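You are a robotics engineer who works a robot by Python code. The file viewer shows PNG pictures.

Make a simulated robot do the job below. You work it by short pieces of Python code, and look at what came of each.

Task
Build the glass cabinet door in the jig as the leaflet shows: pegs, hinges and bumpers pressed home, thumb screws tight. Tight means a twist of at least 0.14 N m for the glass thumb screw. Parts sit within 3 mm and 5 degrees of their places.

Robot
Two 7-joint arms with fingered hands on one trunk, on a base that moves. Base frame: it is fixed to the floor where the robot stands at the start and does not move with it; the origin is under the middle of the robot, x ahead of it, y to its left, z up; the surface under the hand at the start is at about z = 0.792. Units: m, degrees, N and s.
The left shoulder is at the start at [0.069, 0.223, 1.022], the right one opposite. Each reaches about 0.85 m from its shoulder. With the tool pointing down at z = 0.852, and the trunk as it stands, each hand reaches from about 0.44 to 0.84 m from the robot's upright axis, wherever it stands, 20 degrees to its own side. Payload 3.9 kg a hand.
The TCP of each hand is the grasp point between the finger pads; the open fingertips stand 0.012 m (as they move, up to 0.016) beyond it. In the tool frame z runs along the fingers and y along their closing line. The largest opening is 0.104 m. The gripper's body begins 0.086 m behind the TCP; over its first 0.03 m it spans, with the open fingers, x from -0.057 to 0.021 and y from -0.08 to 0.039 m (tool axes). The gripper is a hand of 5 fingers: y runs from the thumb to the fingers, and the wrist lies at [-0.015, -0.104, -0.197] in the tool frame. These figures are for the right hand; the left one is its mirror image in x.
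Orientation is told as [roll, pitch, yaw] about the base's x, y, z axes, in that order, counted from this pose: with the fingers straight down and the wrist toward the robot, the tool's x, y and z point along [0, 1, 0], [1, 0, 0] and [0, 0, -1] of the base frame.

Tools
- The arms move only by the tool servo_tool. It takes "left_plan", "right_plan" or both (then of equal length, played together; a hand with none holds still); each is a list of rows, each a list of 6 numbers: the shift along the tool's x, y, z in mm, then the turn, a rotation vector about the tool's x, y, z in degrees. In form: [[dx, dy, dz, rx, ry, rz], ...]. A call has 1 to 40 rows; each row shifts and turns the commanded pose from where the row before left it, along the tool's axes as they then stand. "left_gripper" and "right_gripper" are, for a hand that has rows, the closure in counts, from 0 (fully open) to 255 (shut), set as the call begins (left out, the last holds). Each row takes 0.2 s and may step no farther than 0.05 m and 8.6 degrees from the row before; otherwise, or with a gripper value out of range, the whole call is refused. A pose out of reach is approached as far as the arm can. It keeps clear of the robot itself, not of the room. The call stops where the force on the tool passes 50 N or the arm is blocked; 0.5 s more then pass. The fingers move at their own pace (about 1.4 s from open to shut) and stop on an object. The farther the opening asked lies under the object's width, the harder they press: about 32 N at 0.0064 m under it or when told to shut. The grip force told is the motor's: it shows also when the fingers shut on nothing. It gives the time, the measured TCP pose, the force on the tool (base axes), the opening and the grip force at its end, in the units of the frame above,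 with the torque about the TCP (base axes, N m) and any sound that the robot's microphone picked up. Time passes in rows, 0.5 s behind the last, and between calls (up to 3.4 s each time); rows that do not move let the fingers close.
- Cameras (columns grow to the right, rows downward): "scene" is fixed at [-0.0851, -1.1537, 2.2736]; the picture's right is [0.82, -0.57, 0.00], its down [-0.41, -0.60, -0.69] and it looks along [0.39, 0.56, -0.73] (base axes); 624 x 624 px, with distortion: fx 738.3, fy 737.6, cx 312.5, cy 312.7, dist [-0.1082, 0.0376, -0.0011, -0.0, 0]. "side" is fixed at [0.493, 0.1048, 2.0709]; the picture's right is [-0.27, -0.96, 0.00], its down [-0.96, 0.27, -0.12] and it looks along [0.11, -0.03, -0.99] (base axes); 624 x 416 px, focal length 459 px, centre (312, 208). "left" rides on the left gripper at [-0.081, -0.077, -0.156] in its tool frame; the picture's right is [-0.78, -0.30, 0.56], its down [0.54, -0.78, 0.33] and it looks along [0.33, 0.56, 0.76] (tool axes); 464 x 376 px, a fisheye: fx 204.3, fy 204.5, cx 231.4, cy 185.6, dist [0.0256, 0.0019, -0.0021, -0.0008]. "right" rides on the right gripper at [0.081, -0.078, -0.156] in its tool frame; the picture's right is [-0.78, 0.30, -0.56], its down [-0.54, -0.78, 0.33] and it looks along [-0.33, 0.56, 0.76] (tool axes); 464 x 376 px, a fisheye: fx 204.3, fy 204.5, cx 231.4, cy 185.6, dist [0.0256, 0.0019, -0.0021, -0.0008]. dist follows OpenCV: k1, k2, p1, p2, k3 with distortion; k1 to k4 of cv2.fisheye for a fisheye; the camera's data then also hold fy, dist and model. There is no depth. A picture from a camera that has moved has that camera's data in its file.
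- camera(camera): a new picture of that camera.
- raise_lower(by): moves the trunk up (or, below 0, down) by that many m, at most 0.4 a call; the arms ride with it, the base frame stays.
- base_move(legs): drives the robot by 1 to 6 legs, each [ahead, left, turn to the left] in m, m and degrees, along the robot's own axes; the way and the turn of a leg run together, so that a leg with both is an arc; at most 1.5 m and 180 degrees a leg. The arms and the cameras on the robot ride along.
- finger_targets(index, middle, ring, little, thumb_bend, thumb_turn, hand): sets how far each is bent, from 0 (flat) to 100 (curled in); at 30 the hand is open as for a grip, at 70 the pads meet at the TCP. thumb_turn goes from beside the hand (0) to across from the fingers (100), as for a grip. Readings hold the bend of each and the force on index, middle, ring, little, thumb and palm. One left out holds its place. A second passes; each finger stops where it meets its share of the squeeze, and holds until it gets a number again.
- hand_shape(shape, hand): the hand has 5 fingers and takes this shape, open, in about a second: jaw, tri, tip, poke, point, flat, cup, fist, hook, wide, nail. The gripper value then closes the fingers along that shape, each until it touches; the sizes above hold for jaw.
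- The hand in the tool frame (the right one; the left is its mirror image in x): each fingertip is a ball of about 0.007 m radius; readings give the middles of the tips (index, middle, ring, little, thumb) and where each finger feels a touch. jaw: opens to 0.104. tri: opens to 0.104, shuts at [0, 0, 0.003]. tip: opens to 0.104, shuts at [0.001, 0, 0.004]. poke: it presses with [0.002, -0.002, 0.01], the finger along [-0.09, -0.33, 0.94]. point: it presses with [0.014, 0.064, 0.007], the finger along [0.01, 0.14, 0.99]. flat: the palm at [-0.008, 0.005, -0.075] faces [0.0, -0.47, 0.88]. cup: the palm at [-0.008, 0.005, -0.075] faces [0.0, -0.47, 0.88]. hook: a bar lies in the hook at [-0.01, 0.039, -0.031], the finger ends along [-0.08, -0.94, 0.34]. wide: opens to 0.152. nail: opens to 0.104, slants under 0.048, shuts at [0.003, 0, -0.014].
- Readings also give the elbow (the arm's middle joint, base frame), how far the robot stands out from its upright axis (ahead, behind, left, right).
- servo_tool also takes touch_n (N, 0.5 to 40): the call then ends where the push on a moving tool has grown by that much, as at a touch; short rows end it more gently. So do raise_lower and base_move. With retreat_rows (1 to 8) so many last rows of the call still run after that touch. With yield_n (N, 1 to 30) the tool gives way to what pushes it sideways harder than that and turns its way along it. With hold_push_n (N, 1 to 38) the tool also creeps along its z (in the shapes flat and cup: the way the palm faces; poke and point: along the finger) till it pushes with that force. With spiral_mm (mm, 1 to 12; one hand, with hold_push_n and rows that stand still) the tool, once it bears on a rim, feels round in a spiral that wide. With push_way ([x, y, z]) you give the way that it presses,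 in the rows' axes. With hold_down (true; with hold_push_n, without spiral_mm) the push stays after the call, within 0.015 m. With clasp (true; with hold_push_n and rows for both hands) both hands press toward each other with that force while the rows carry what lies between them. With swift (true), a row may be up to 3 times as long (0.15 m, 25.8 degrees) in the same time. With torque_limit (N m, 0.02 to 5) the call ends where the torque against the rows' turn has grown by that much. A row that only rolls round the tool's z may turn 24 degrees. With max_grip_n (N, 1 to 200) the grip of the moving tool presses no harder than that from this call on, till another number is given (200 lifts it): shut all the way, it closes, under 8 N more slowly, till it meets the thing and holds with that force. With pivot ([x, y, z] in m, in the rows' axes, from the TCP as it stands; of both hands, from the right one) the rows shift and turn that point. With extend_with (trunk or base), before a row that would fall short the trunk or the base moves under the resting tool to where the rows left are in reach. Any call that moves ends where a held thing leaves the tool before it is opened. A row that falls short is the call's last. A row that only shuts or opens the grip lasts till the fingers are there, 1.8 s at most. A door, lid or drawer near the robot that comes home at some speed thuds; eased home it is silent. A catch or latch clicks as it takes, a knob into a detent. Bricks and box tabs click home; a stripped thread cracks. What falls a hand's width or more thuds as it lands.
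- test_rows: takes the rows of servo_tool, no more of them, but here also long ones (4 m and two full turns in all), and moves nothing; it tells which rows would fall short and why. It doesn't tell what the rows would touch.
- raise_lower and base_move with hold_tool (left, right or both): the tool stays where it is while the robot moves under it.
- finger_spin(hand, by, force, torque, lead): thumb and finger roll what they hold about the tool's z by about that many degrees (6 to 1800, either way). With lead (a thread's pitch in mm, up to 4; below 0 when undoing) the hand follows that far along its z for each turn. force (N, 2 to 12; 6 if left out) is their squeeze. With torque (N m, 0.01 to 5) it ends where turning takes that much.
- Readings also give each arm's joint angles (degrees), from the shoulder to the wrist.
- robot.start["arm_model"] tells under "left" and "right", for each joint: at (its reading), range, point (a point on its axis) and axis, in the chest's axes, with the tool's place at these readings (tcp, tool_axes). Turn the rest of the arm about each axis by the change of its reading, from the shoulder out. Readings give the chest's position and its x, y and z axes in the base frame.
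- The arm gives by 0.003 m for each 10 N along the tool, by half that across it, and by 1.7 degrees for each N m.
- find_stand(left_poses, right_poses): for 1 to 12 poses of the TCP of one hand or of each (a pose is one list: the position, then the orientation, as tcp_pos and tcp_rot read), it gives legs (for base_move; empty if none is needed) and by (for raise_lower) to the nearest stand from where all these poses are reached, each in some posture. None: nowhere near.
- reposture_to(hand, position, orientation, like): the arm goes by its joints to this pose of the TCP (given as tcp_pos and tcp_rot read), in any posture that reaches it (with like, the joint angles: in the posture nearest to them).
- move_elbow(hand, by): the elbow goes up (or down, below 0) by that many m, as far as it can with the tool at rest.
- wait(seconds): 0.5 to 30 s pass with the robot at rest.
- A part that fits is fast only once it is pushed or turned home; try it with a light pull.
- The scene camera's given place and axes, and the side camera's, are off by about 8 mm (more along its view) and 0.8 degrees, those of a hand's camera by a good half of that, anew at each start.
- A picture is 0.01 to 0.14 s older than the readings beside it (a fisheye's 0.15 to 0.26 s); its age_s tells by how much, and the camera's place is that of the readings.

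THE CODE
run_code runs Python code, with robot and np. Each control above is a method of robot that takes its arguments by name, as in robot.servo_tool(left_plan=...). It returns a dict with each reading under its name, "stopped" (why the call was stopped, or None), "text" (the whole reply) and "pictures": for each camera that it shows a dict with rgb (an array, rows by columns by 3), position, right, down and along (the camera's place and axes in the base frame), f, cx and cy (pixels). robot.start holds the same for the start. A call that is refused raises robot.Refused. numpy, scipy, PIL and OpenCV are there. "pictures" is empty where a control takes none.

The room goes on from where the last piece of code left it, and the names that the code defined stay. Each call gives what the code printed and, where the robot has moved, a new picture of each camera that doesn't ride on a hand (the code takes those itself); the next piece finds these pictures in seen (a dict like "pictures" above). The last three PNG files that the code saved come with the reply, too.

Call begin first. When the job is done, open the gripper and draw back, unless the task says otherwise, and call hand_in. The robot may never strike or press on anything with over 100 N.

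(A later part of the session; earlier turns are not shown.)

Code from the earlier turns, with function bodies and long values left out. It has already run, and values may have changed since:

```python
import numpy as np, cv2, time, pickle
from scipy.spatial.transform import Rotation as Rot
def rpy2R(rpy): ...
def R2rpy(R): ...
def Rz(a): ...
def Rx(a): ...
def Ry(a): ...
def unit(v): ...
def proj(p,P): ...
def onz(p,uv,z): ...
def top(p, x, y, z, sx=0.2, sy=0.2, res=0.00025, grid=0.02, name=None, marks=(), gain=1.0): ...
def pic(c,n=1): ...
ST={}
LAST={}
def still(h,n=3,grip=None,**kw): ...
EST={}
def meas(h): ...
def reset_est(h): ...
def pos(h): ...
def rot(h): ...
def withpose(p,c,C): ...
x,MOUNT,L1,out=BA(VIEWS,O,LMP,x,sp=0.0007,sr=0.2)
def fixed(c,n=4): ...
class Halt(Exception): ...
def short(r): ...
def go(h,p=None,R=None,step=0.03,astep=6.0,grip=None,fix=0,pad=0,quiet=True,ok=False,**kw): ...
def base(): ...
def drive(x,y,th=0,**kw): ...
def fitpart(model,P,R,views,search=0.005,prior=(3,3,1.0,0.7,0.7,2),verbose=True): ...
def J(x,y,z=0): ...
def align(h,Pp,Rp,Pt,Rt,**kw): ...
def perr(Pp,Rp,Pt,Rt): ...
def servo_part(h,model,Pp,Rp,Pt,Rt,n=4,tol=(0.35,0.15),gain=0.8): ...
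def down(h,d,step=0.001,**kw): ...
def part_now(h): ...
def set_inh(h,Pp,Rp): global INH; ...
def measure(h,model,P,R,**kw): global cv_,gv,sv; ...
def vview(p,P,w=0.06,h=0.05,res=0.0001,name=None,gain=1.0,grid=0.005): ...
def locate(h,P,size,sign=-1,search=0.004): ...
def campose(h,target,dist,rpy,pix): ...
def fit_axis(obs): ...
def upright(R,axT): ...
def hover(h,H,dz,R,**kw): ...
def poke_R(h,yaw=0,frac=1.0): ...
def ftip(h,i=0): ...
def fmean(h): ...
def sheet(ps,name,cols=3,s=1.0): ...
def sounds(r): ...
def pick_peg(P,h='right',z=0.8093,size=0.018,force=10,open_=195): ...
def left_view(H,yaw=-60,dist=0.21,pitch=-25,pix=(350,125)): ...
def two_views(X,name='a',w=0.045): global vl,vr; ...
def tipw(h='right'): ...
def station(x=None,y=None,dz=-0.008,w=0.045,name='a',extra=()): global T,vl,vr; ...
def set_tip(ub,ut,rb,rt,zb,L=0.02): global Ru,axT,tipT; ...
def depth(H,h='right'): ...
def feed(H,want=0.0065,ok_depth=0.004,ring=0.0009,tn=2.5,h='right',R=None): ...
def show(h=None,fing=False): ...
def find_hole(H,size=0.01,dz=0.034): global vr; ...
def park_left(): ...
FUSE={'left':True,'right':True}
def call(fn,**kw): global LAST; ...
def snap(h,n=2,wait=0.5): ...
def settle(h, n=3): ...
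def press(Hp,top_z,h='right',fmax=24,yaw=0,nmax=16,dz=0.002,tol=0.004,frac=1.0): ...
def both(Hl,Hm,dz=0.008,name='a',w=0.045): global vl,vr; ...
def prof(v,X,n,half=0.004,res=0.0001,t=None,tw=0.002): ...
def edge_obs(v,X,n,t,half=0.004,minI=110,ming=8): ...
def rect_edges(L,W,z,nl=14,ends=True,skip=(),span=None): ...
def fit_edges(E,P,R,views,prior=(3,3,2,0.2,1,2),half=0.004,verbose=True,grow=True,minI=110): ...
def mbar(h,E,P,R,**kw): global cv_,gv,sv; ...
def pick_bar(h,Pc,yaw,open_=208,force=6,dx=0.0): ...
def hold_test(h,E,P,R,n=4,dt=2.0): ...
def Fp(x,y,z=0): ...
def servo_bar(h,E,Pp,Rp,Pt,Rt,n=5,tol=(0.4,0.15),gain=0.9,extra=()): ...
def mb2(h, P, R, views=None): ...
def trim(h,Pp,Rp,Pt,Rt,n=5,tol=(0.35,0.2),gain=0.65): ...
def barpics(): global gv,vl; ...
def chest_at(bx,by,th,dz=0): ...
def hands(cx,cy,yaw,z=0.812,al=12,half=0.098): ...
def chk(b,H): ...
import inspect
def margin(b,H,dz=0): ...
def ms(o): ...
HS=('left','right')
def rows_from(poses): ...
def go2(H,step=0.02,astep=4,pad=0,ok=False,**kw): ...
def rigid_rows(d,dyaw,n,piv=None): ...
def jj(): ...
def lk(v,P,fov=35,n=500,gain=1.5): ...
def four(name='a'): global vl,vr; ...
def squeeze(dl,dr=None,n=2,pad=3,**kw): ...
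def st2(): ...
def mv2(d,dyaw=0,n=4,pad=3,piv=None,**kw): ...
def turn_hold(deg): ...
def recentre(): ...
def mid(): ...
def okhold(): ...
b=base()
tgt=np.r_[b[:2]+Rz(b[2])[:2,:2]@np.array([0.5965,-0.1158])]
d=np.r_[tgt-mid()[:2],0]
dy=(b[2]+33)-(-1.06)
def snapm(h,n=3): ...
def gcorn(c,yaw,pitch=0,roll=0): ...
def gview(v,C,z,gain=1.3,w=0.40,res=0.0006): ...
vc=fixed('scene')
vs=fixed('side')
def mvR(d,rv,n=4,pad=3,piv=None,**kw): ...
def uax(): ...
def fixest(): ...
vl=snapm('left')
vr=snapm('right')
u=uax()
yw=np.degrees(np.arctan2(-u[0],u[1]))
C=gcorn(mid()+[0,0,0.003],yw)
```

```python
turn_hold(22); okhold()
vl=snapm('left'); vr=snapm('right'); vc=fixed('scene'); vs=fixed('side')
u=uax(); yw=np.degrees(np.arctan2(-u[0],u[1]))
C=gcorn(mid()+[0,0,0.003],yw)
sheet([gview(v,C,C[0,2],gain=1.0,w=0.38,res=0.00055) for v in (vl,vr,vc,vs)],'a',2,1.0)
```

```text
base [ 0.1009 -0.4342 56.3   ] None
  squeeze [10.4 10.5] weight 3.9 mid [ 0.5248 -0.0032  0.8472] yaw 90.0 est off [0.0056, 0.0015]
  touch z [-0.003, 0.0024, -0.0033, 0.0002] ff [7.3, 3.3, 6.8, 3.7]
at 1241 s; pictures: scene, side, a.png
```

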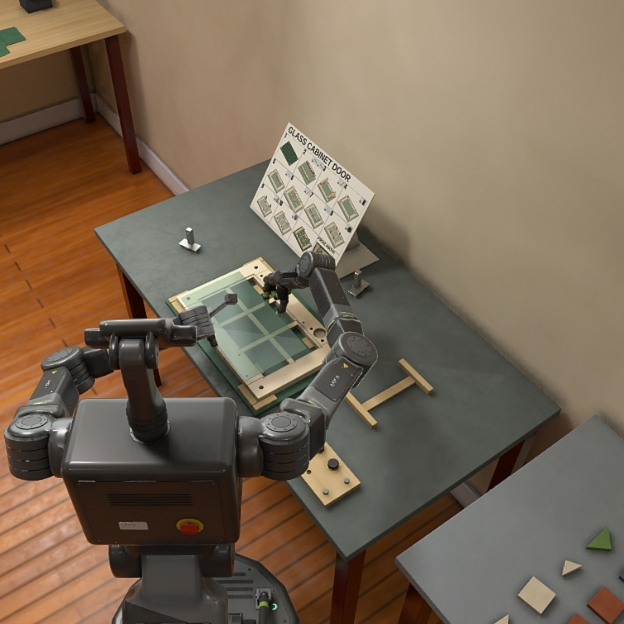

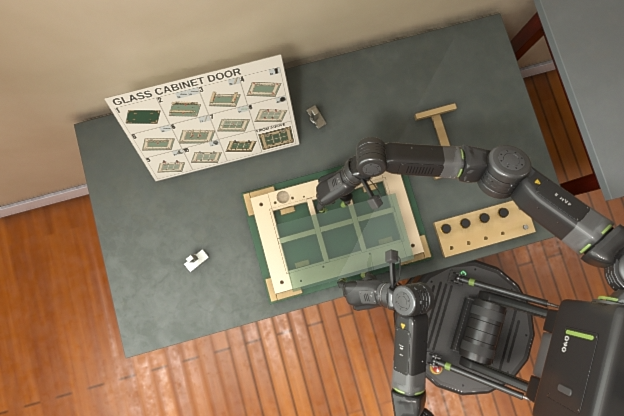

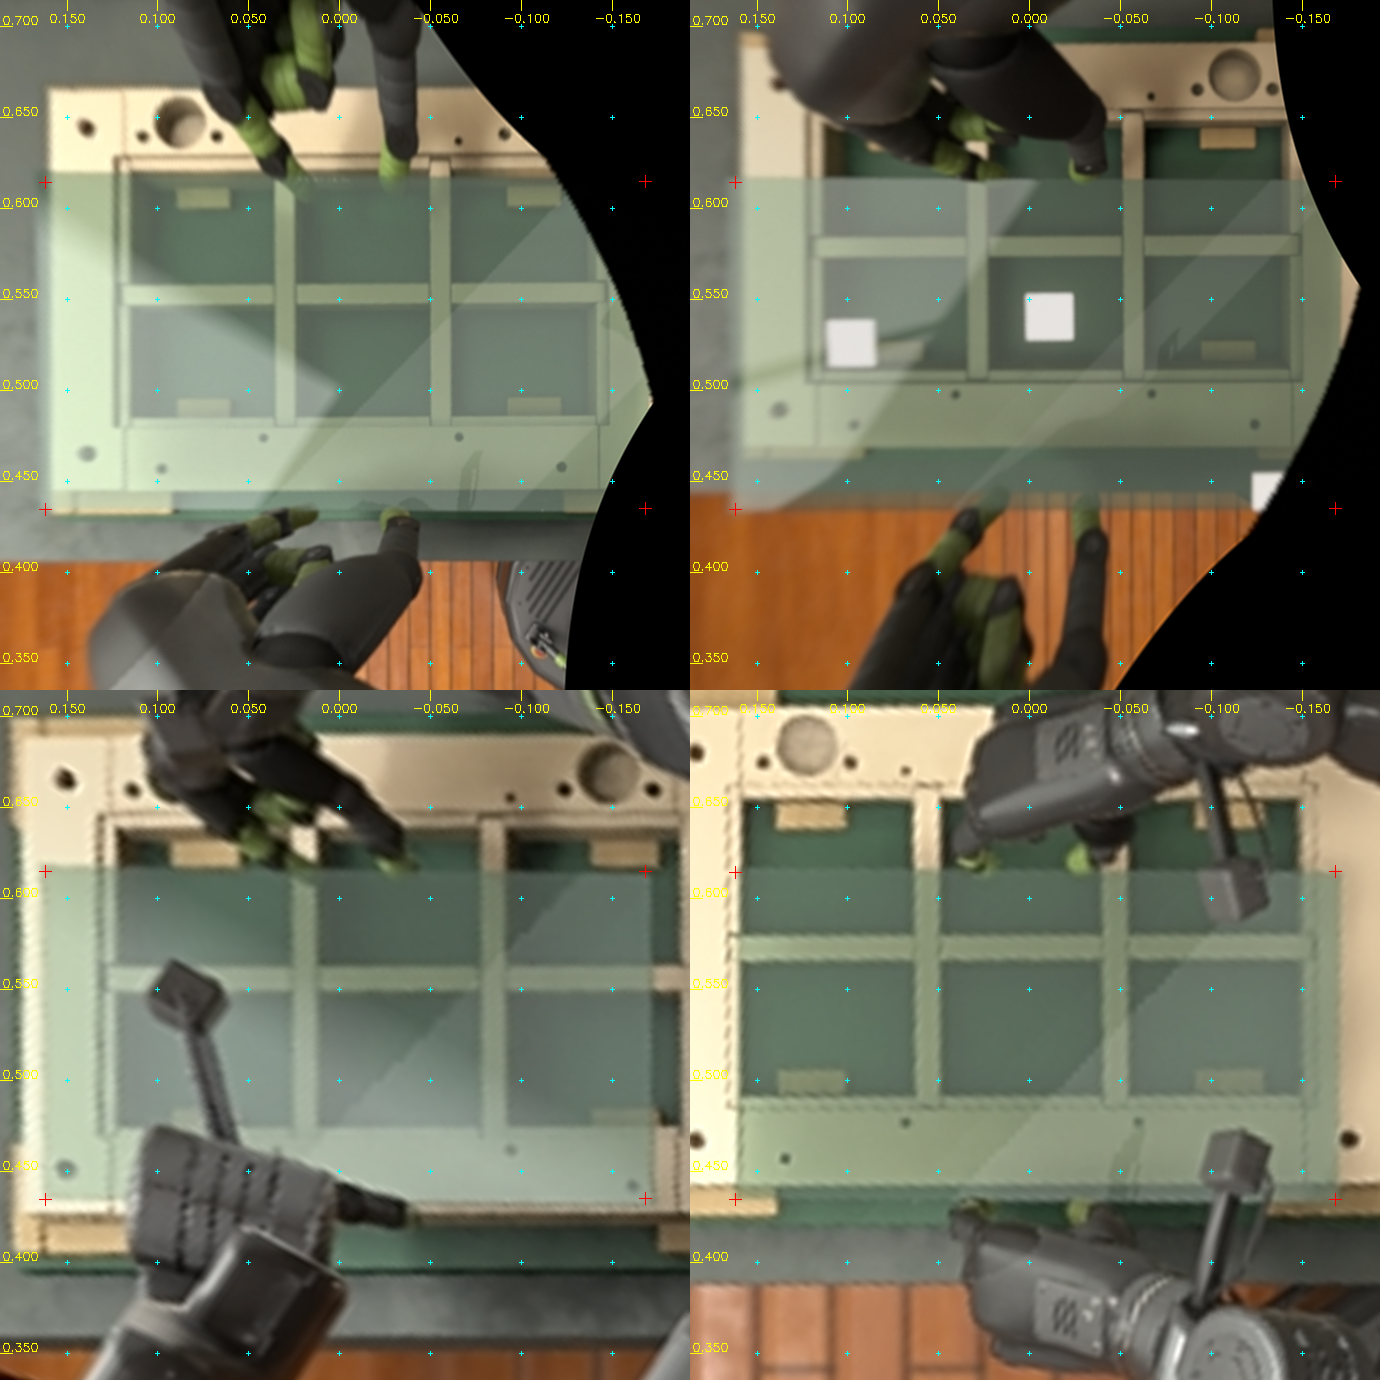

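```python
fixest()
mvR([-0.001,0.006,-0.017],uax()*1.2,n=7,pad=0)
mv2([0,0,-0.012],n=6,touch_n=2); 
try: okhold()
except Halt: pass
vl=snapm('left'); vr=snapm('right'); vc=fixed('scene'); vs=fixed('side')
u=uax(); yw=np.degrees(np.arctan2(-u[0],u[1]))
C=gcorn(mid()+[0,0,0.004],yw)
sheet([gview(v,C,C[0,2],gain=1.0,w=0.38,res=0.00055) for v in (vl,vr,vc,vs)],'a',2,1.0)
```

```text
squeeze [10.8 10.7] weight 4.5 mid [0.5242 0.0032 0.8184] yaw 90.3 est off [0.0022, 0.0033]
  touch z [-0.0021, 0.0016, -0.003, 0.0004] ff [7.5, 3.5, 6.5, 4.3]
at 1245 s; pictures: scene, side, a.png
```

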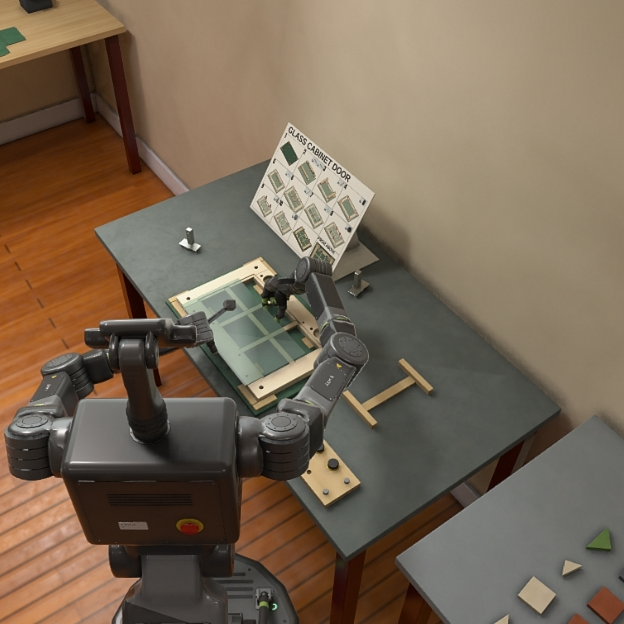

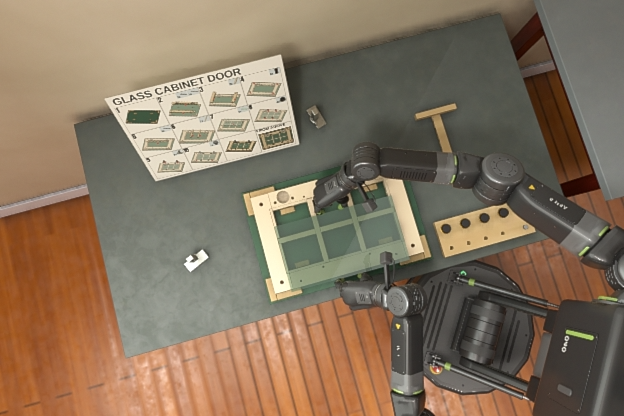

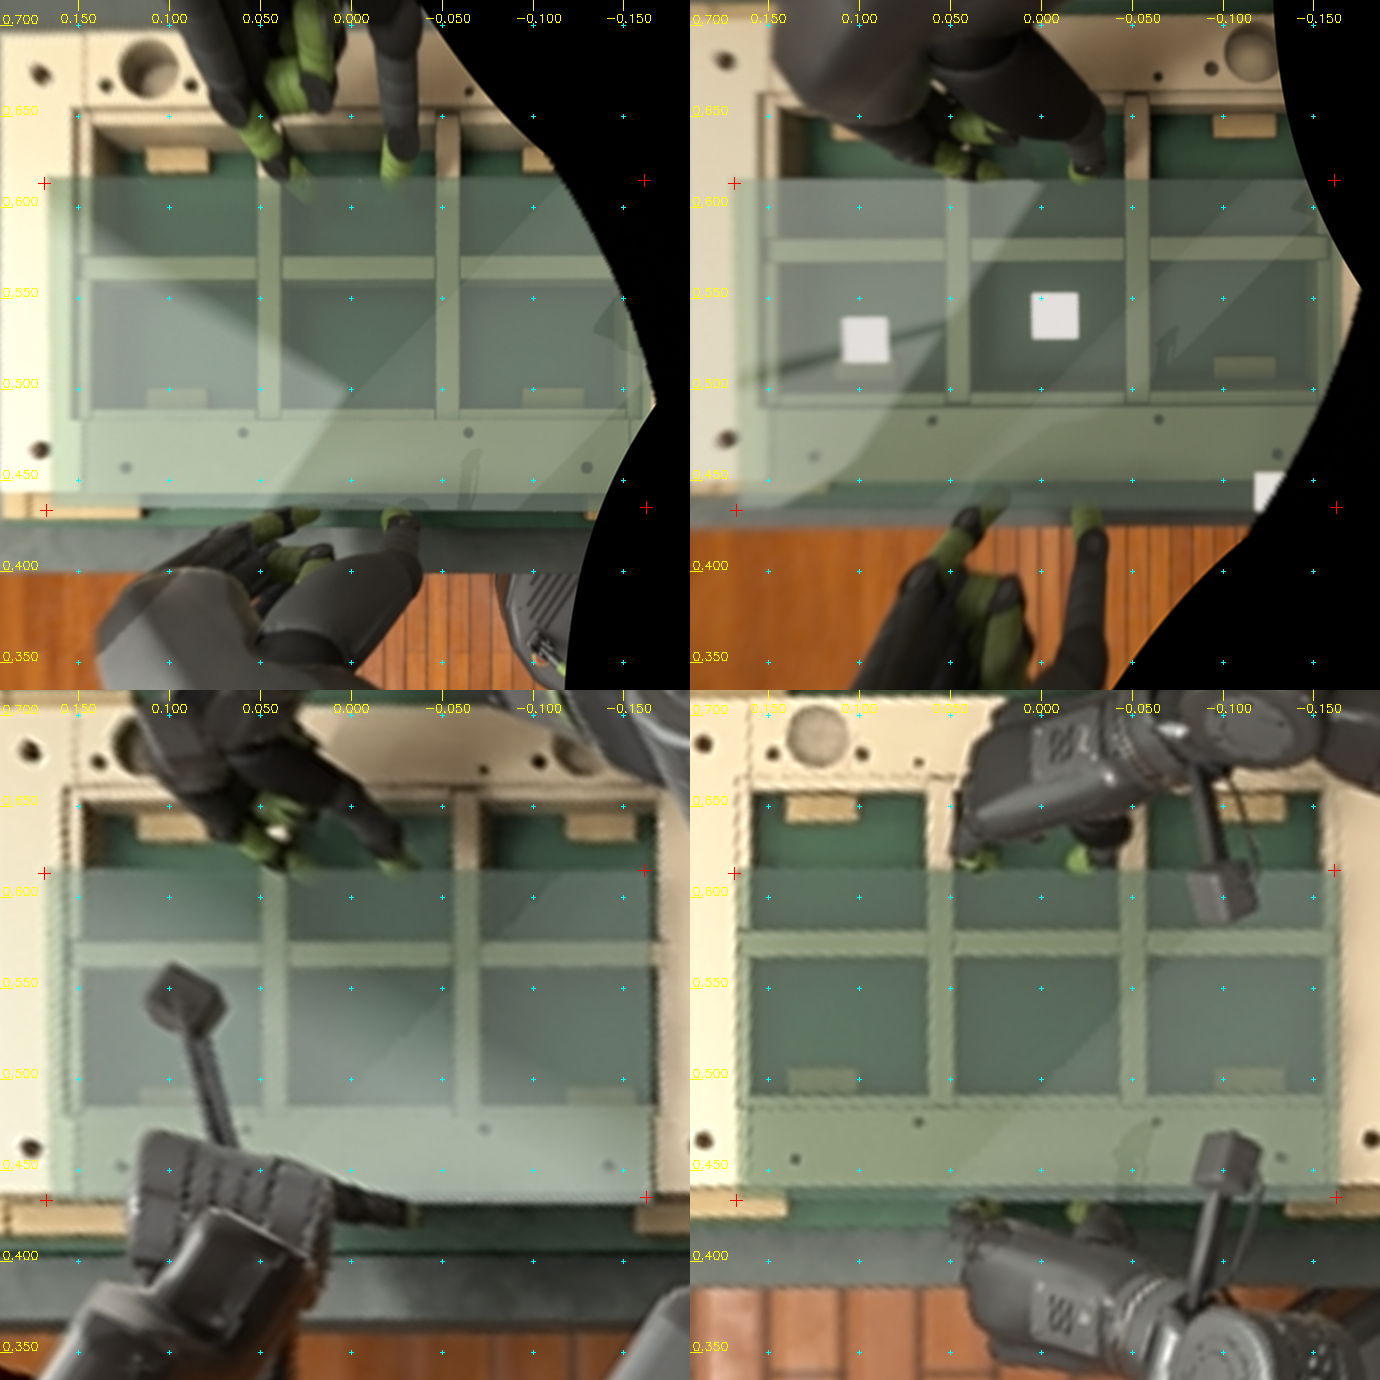

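```python
def wz(): return [round(float(fmean(h)[2]),1) for h in HS]
mvR([0,-0.0007,-0.004],[0,0,0],n=4); print(wz(),mid())
for i in range(5):
    mv2([0,0,-0.0015],n=3); print(wz(),mid(),sounds(LAST))
    if sum(wz())>-2.5: break
st2()
vl=snapm('left'); vr=snapm('right'); vc=fixed('scene'); vs=fixed('side')
C=gcorn(mid()+[0,0,0.004],90.1)
sheet([gview(v,C,0.813,gain=1.0,w=0.38,res=0.00055) for v in (vl,vr,vc,vs)],'a',2,1.0)
```

```text
[-2.4, -2.1] [0.5244 0.0017 0.8149]
[-2.0, -2.0] [0.5234 0.002  0.8125] []
[-2.1, -2.2] [0.524  0.0019 0.8117] []
[-0.0, -2.0] [0.5241 0.002  0.8101] []
  l p [0.43   0.0022 0.8101] F [-11.25  -0.22  -0.03] T [-0.01, -0.04, 0.12] ff [7.3, 3.7] tips [0.0019, 0.0263, 0.0044] [0.004, -0.0269, 0.002] touch [[-0.004, 0.0305, -0.0034], [-0.0025, -0.0268, 0.001]]
  r p [0.6182 0.0018 0.8101] F [10.63  0.14 -1.99] T [0.04, 0.05, -0.06] ff [6.6, 4.1] tips [-0.0011, 0.0269, 0.0048] [-0.004, -0.026, 0.0023] touch [[0.0035, 0.0299, -0.0034], [0.0014, -0.0271, 0.0007]]
at 1250 s; pictures: scene, side, a.png
```

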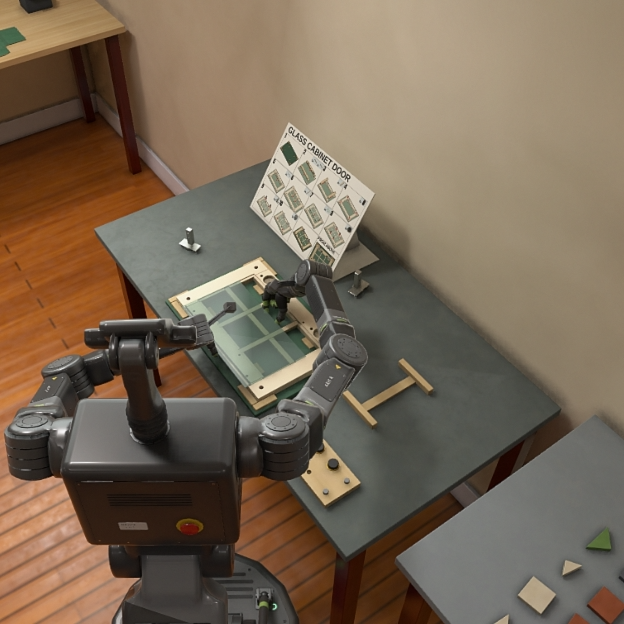

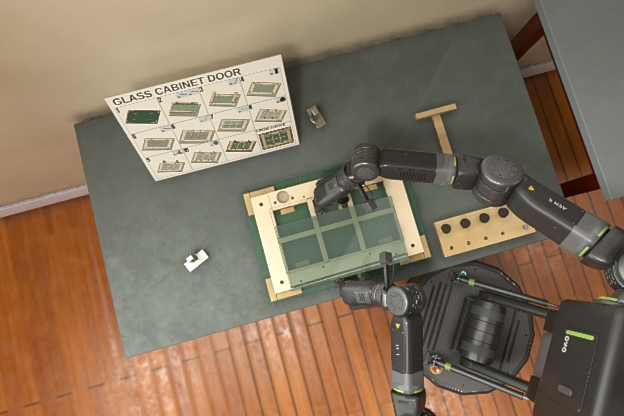

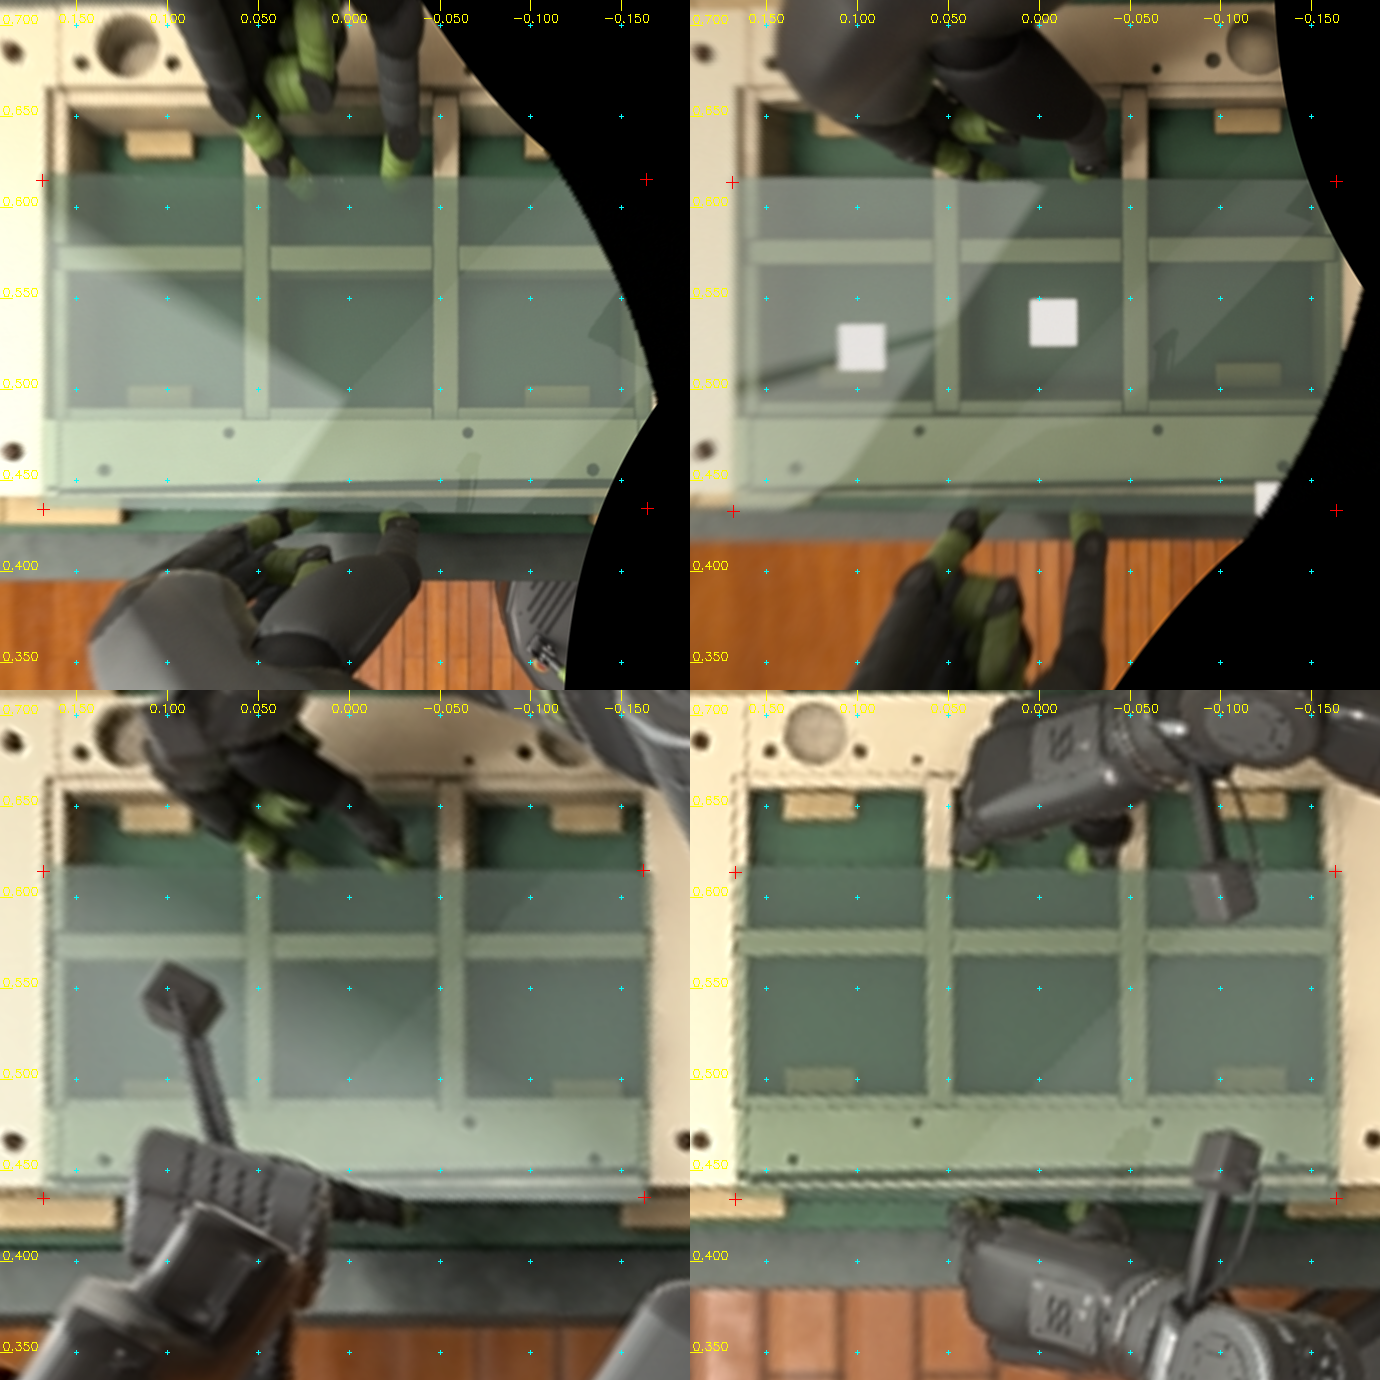

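```python
for i in range(6):
    mvR([0,0,-0.0002],[0,0.55,0],n=3,piv=[0.4835,0,0.812]); print(wz(),meas('left')[0],meas('right')[0],sounds(LAST))
    if wz()[1]>-0.4: break
for i in range(5):
    squeeze(-0.003,n=4,pad=2); print('release',[fmean(h) for h in HS],sounds(LAST),LAST['stopped'])
vl=snapm('left'); vr=snapm('right'); vc=fixed('scene'); vs=fixed('side')
sheet([gview(v,C,0.812,gain=1.0,w=0.38,res=0.00055) for v in (vl,vr,vc,vs)],'a',2,1.0)
```

```text
[-0.7, -1.6] [0.4299 0.0018 0.8104] [0.6189 0.002  0.81  ] []
[-0.7, 0.4] [0.4311 0.0026 0.8108] [0.6174 0.0011 0.808 ] []
release [array([-6.79,  0.68, -0.44]), array([7.47, 0.26, 0.62])] [] None
release [array([-2.95,  0.81, -0.44]), array([ 3.6 , -0.38,  0.12])] [] None
release [array([-1.15,  0.39, -0.45]), array([ 1.33,  0.08, -0.09])] [] None
release [array([ 0.22,  0.25, -0.04]), array([ 0.86, -0.11, -0.39])] [] None
release [array([-0.22,  0.09,  0.14]), array([-0.14, -0.24, -0.08])] [] None
at 1261 s; pictures: scene, side, a.png
```

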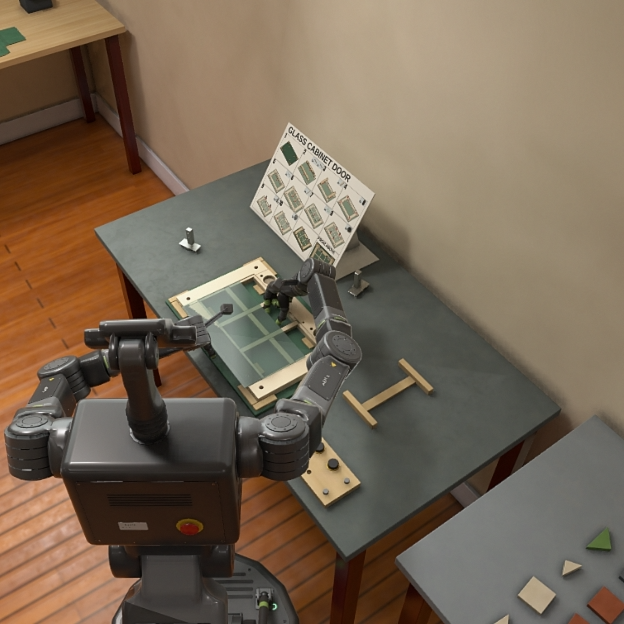

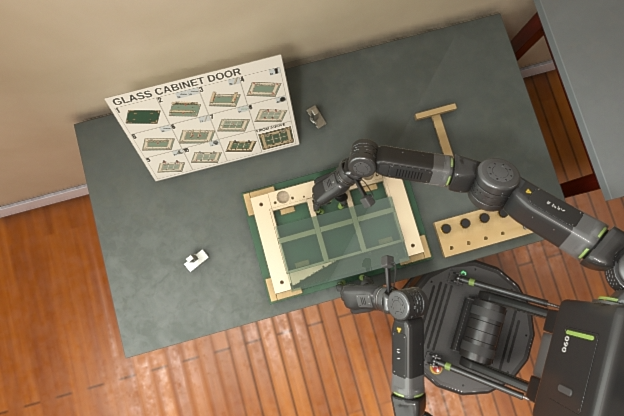

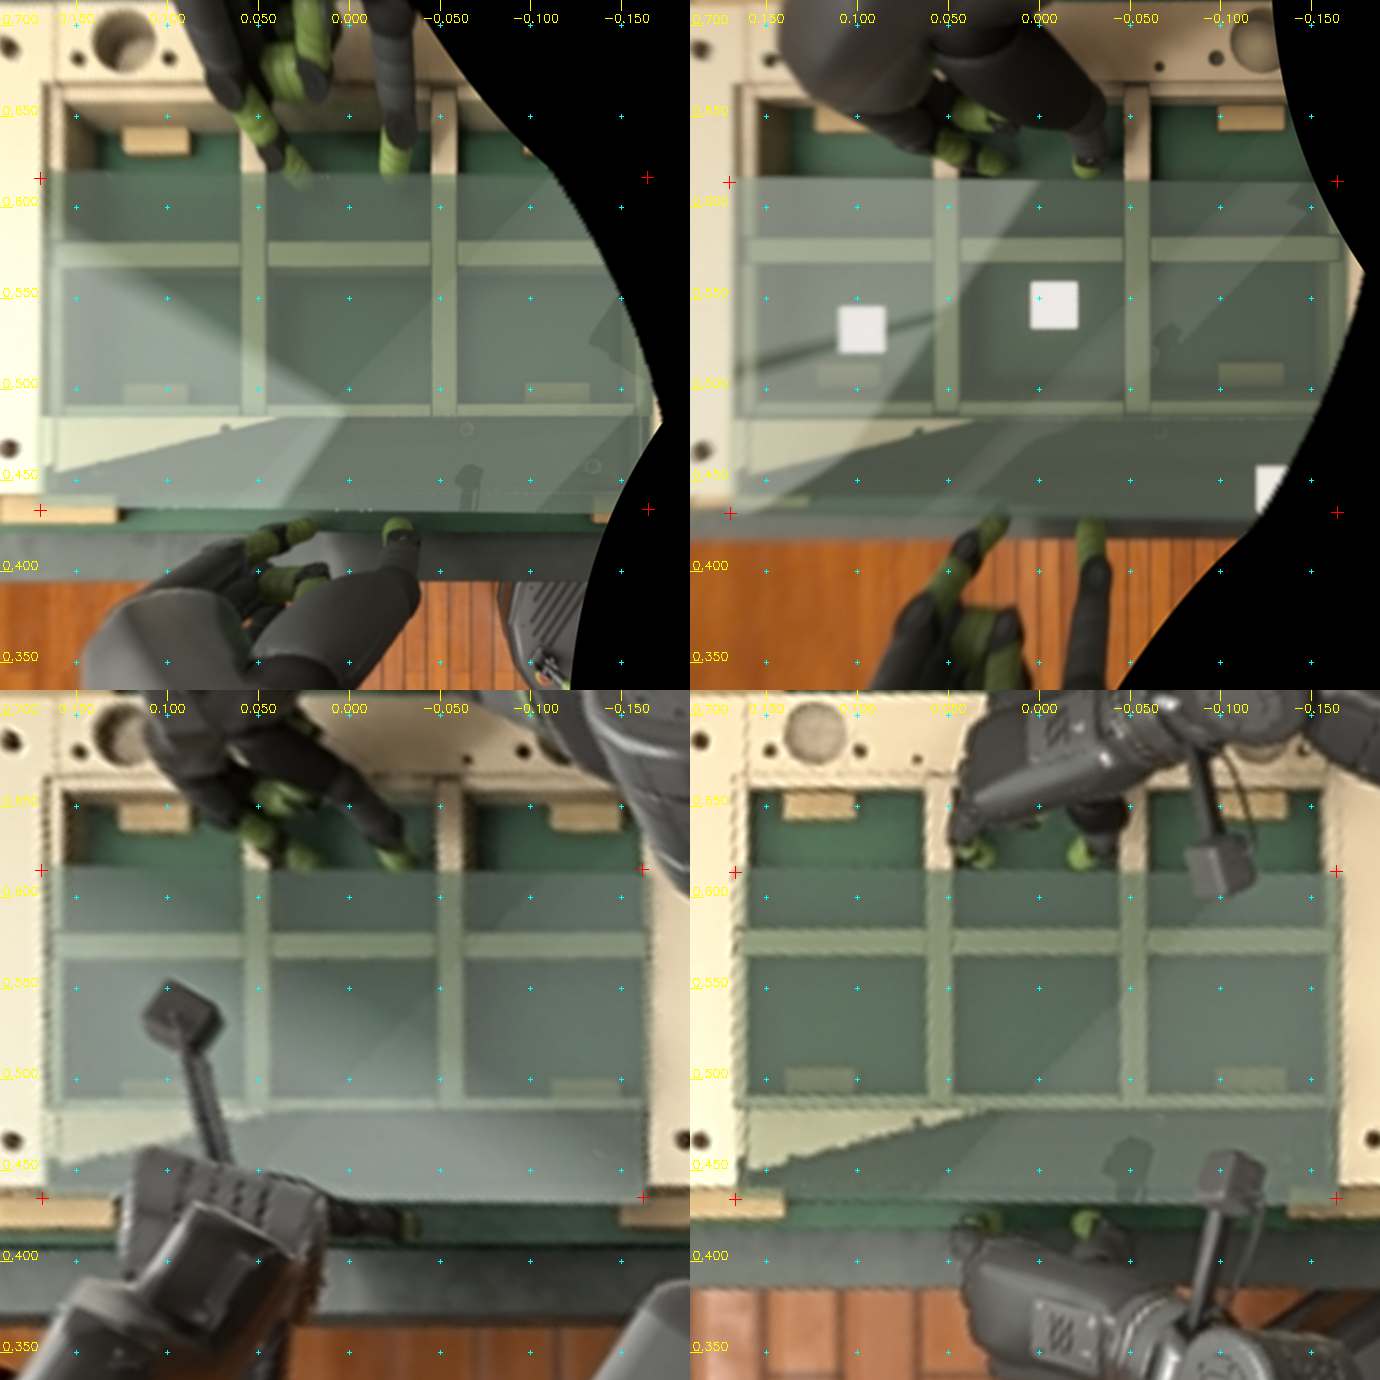

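```python
FUSE['left']=FUSE['right']=True
for h in HS: reset_est(h)
H={'left':(pos('left')+[-0.006,0,0.03],rot('left')),'right':(pos('right')+[0.004,0,0.03],rot('right'))}
go2(H,step=0.004,touch_n=3)
go2({h:(pos(h)+[0,0,0.07],rot(h)) for h in HS},step=0.015)
b=base(); f=lambda x,y,z: np.r_[b[:2]+Rz(b[2])[:2,:2]@np.array([x,y]),z]
go2({'left':(f(0.52,0.2,1.03),Rz(b[2])@rpy2R([0,0,0])),'right':(f(0.52,-0.2,1.03),Rz(b[2])@rpy2R([0,0,0]))})
r=call('base_move',legs=[[0,0,-float(base()[2])]]); print(r['stopped'])
drive(0.03,0.0)
r=call('raise_lower',by=-0.07); print(ST['chest position']); show(); jj()
```

```text
None
base [ 0.0283 -0.0006 -0.    ] [0.0235, 0.002, 1.1386] None
[0.0484, -0.0014, 1.0668]
left p=[0.5545, 0.1986, 0.9622] r=[-0.2, -0.2, 0.3] F=[-0.2, -0.6, -0.5] T=[0.01, 0.02, 0.02] w=0.0379 g=0.0
right p=[0.5558, -0.201, 0.9595] r=[0.0, 0.3, 0.3] F=[0.3, 0.5, 0.4] T=[-0.02, 0.0, 0.03] w=0.0388 g=0.1
left [74.6, 38.7, -38.0, 114.5, 50.2, -108.6, 47.6] el [0.3331, 0.415, 0.968]
right [78.3, 42.0, -43.9, 113.9, 53.8, -104.6, 49.8] el [0.3252, -0.4321, 0.9873]
chest [0.0484, -0.0014, 1.0668] base [ 0.0284 -0.0006 -0.    ]
at 1275 s; pictures: scene, side
```

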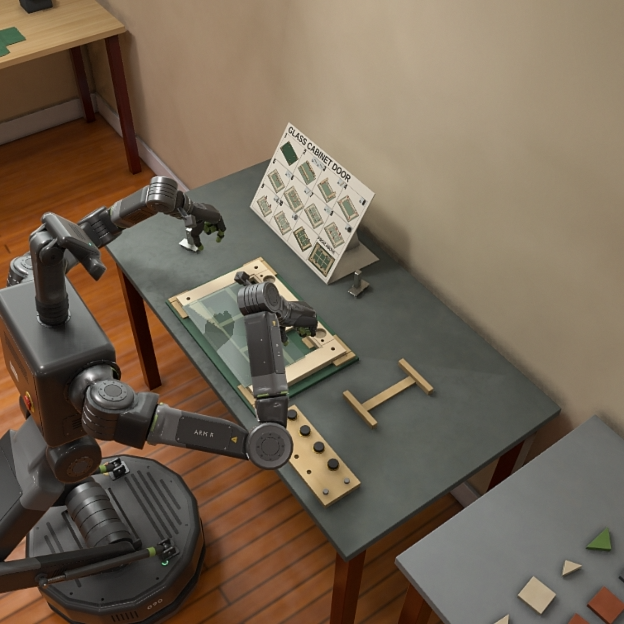

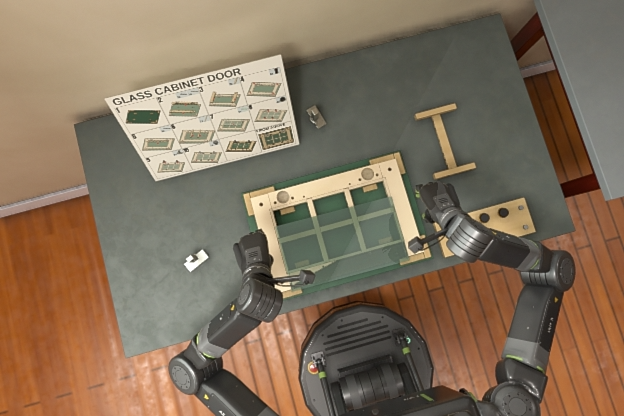

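```python
for h in HS:
    r=call('move_elbow',hand=h,by=0.08)
jj()
go2({'left':(np.array([0.62,0.25,0.85]),rpy2R([0,0,0])),'right':(np.array([0.62,-0.248,0.85]),rpy2R([0,0,0]))})
def ends(name='a',xc=0.56,sx=0.28,g=0.95):
    global vl,vr
    vl=snap('left',4); vr=snap('right',4,0)
    sheet([top(vl,xc,0.165,0.812,sx,0.09,res=0.0002,grid=0.01,gain=g*0.9),top(vr,xc,-0.163,0.812,sx,0.09,res=0.0002,grid=0.01,gain=g*1.1)],name,2,1.0)
ends(); print(vl['position'],vr['position'])
```

```text
left [92.7, 49.3, -62.9, 114.4, 62.5, -93.7, 57.7] el [0.3134, 0.4601, 1.0446]
right [97.4, 51.0, -69.5, 114.0, 64.7, -89.6, 58.5] el [0.3076, -0.4672, 1.06]
chest [0.0483, -0.0003, 1.0651] base [ 0.0283 -0.0006 -0.    ]
[0.5493 0.1706 0.9996] [ 0.5397 -0.1722  1.0045]
at 1281 s; pictures: scene, side, a.png
```

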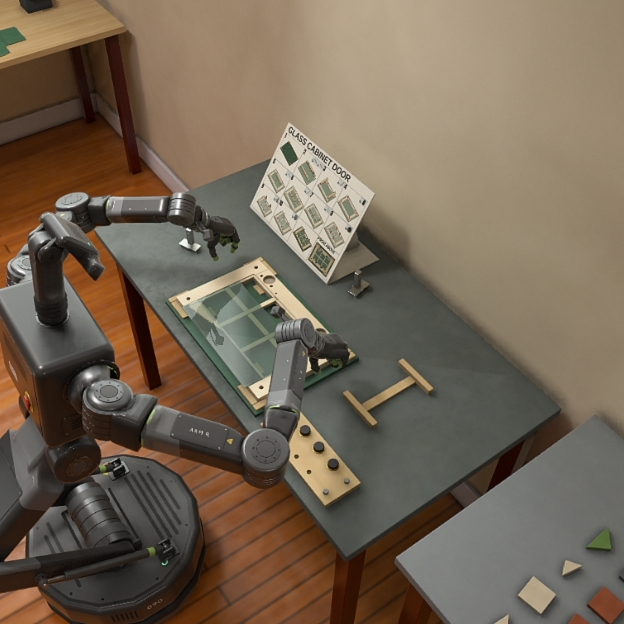

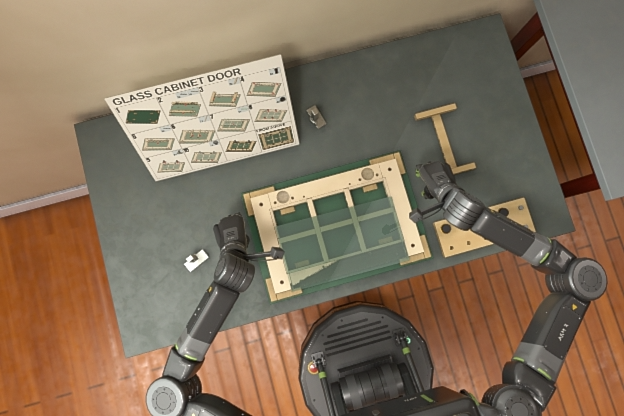

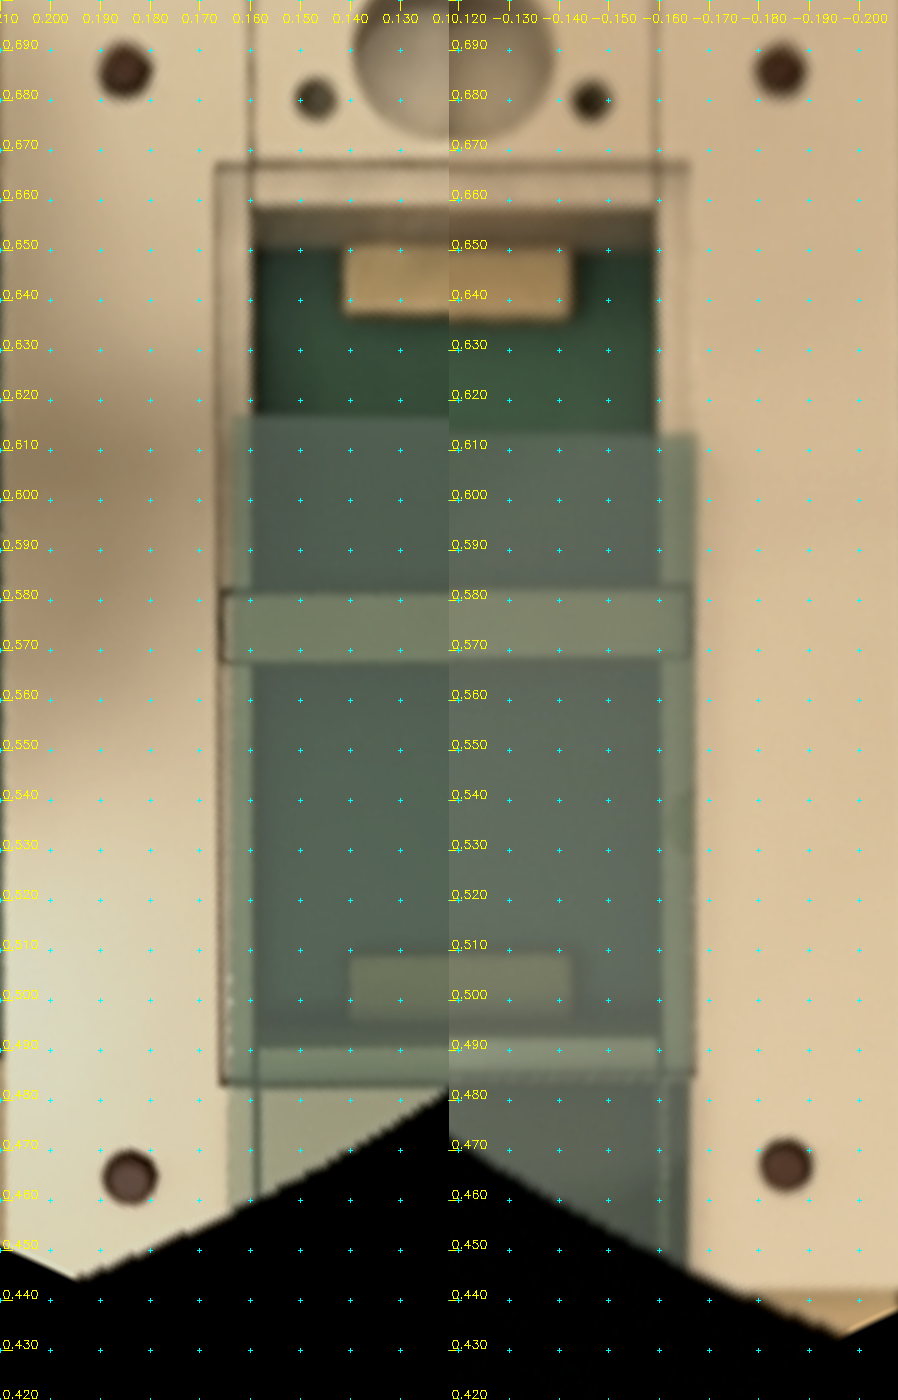

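```python
go2({h:(pos(h)+[0,0,0.05],rot(h)) for h in HS})
drive(-0.05,0.0)
call('hand_shape',shape='poke',hand='right')
Rk=poke_R('right',0,0.8); tipc=np.array(ST['right_fingertips'][0]); print(R2rpy(Rk),tipc)
go('left',[0.60,0.25,0.85],[0,0,0])
Pt=np.array([0.4325-0.007-0.006,-0.095,0.8135])
go('right',Pt+[0,0,0.06]-Rk@tipc,Rk); jj()
go('right',Pt+[0,0,0.015]-Rk@tipc,Rk,step=0.012)
go('right',Pt-Rk@tipc,Rk,step=0.004,touch_n=2); print(ftip('right'))
ends()
```

```text
base [-0.046  -0.0032  0.1   ] [-0.03, -0.0013, 1.0654] None
[  4.3137 -15.4186  -0.5842] [0.0024 0.0055 0.0048]
left [83.4, 43.9, -68.1, 86.1, 54.4, -71.1, 40.5] el [0.2488, 0.4376, 1.0021]
right [83.5, 41.9, -78.9, 136.8, 29.8, -95.0, 88.3] el [0.2593, -0.4263, 0.9953]
chest [-0.0298, -0.0008, 1.065] base [-0.0459 -0.0032  0.1   ]
[ 0.4129 -0.0968  0.8135]
at 1292 s; pictures: scene, side, a.png
```

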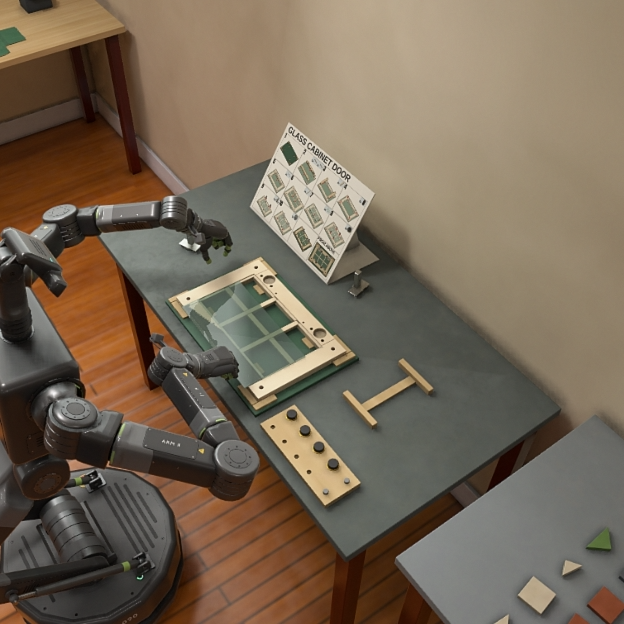

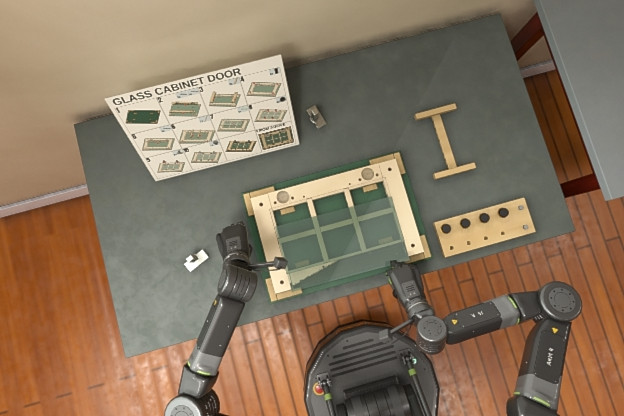

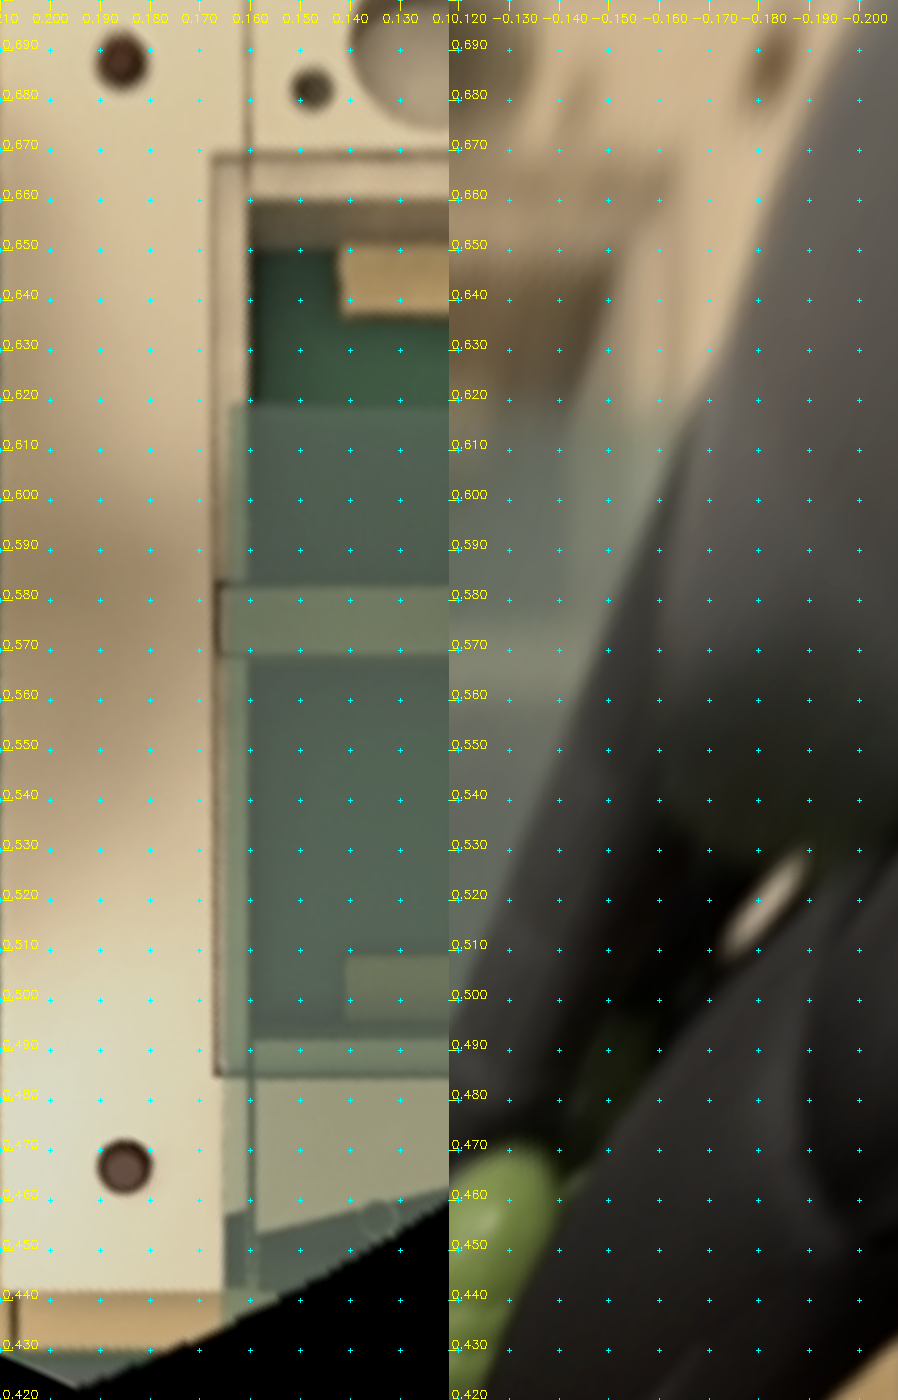

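```python
print(ST['right_fingertips'][0],ftip('right'))
r=go('right',pos('right')+[0.016,0,0],None,step=0.0008,touch_n=1.0,ok=True); still('right',3); print(ftip('right'),fmean('right'),LAST.get('right_touch'))
ims=[]
def lend(g=0.85): 
    global vl
    vl=snap('left',3); return top(vl,0.56,0.163,0.812,0.26,0.04,res=0.0002,grid=0.01,gain=g)
ims.append(lend())
for i in range(3):
    go('right',pos('right')+[0.001,0.0008,0],None,step=0.0005,pad=3); print(ftip('right'),fmean('right'),sounds(LAST)); ims.append(lend())
sheet(ims,'a',4,1.0)
```

```text
[0.0021, -0.0011, 0.0032] [ 0.4129 -0.0969  0.8135]
right p=[0.4244, -0.0985, 0.8178] r=[4.1, -15.5, -0.3] F=[-1.3, 0.4, 0.1] T=[0.0, 0.01, 0.03] w=0.0 g=0.0
   STOPPED: stopped in row 16 (right hand): the force on the tool changed by as much as was asked; the commanded pose now 
[ 0.4247 -0.0965  0.8148] [-1.56  0.16  0.31] [[0.0048, 0.0075, 0.0052], None, None, None, None]
[ 0.4268 -0.0951  0.816 ] [-1.14 -0.32  0.46] []
[ 0.4266 -0.0927  0.8141] [0.03 0.01 0.2 ] []
[ 0.4273 -0.0932  0.8136] [ 0.11  0.25 -0.23] []
at 1303 s; pictures: scene, side, a.png
```

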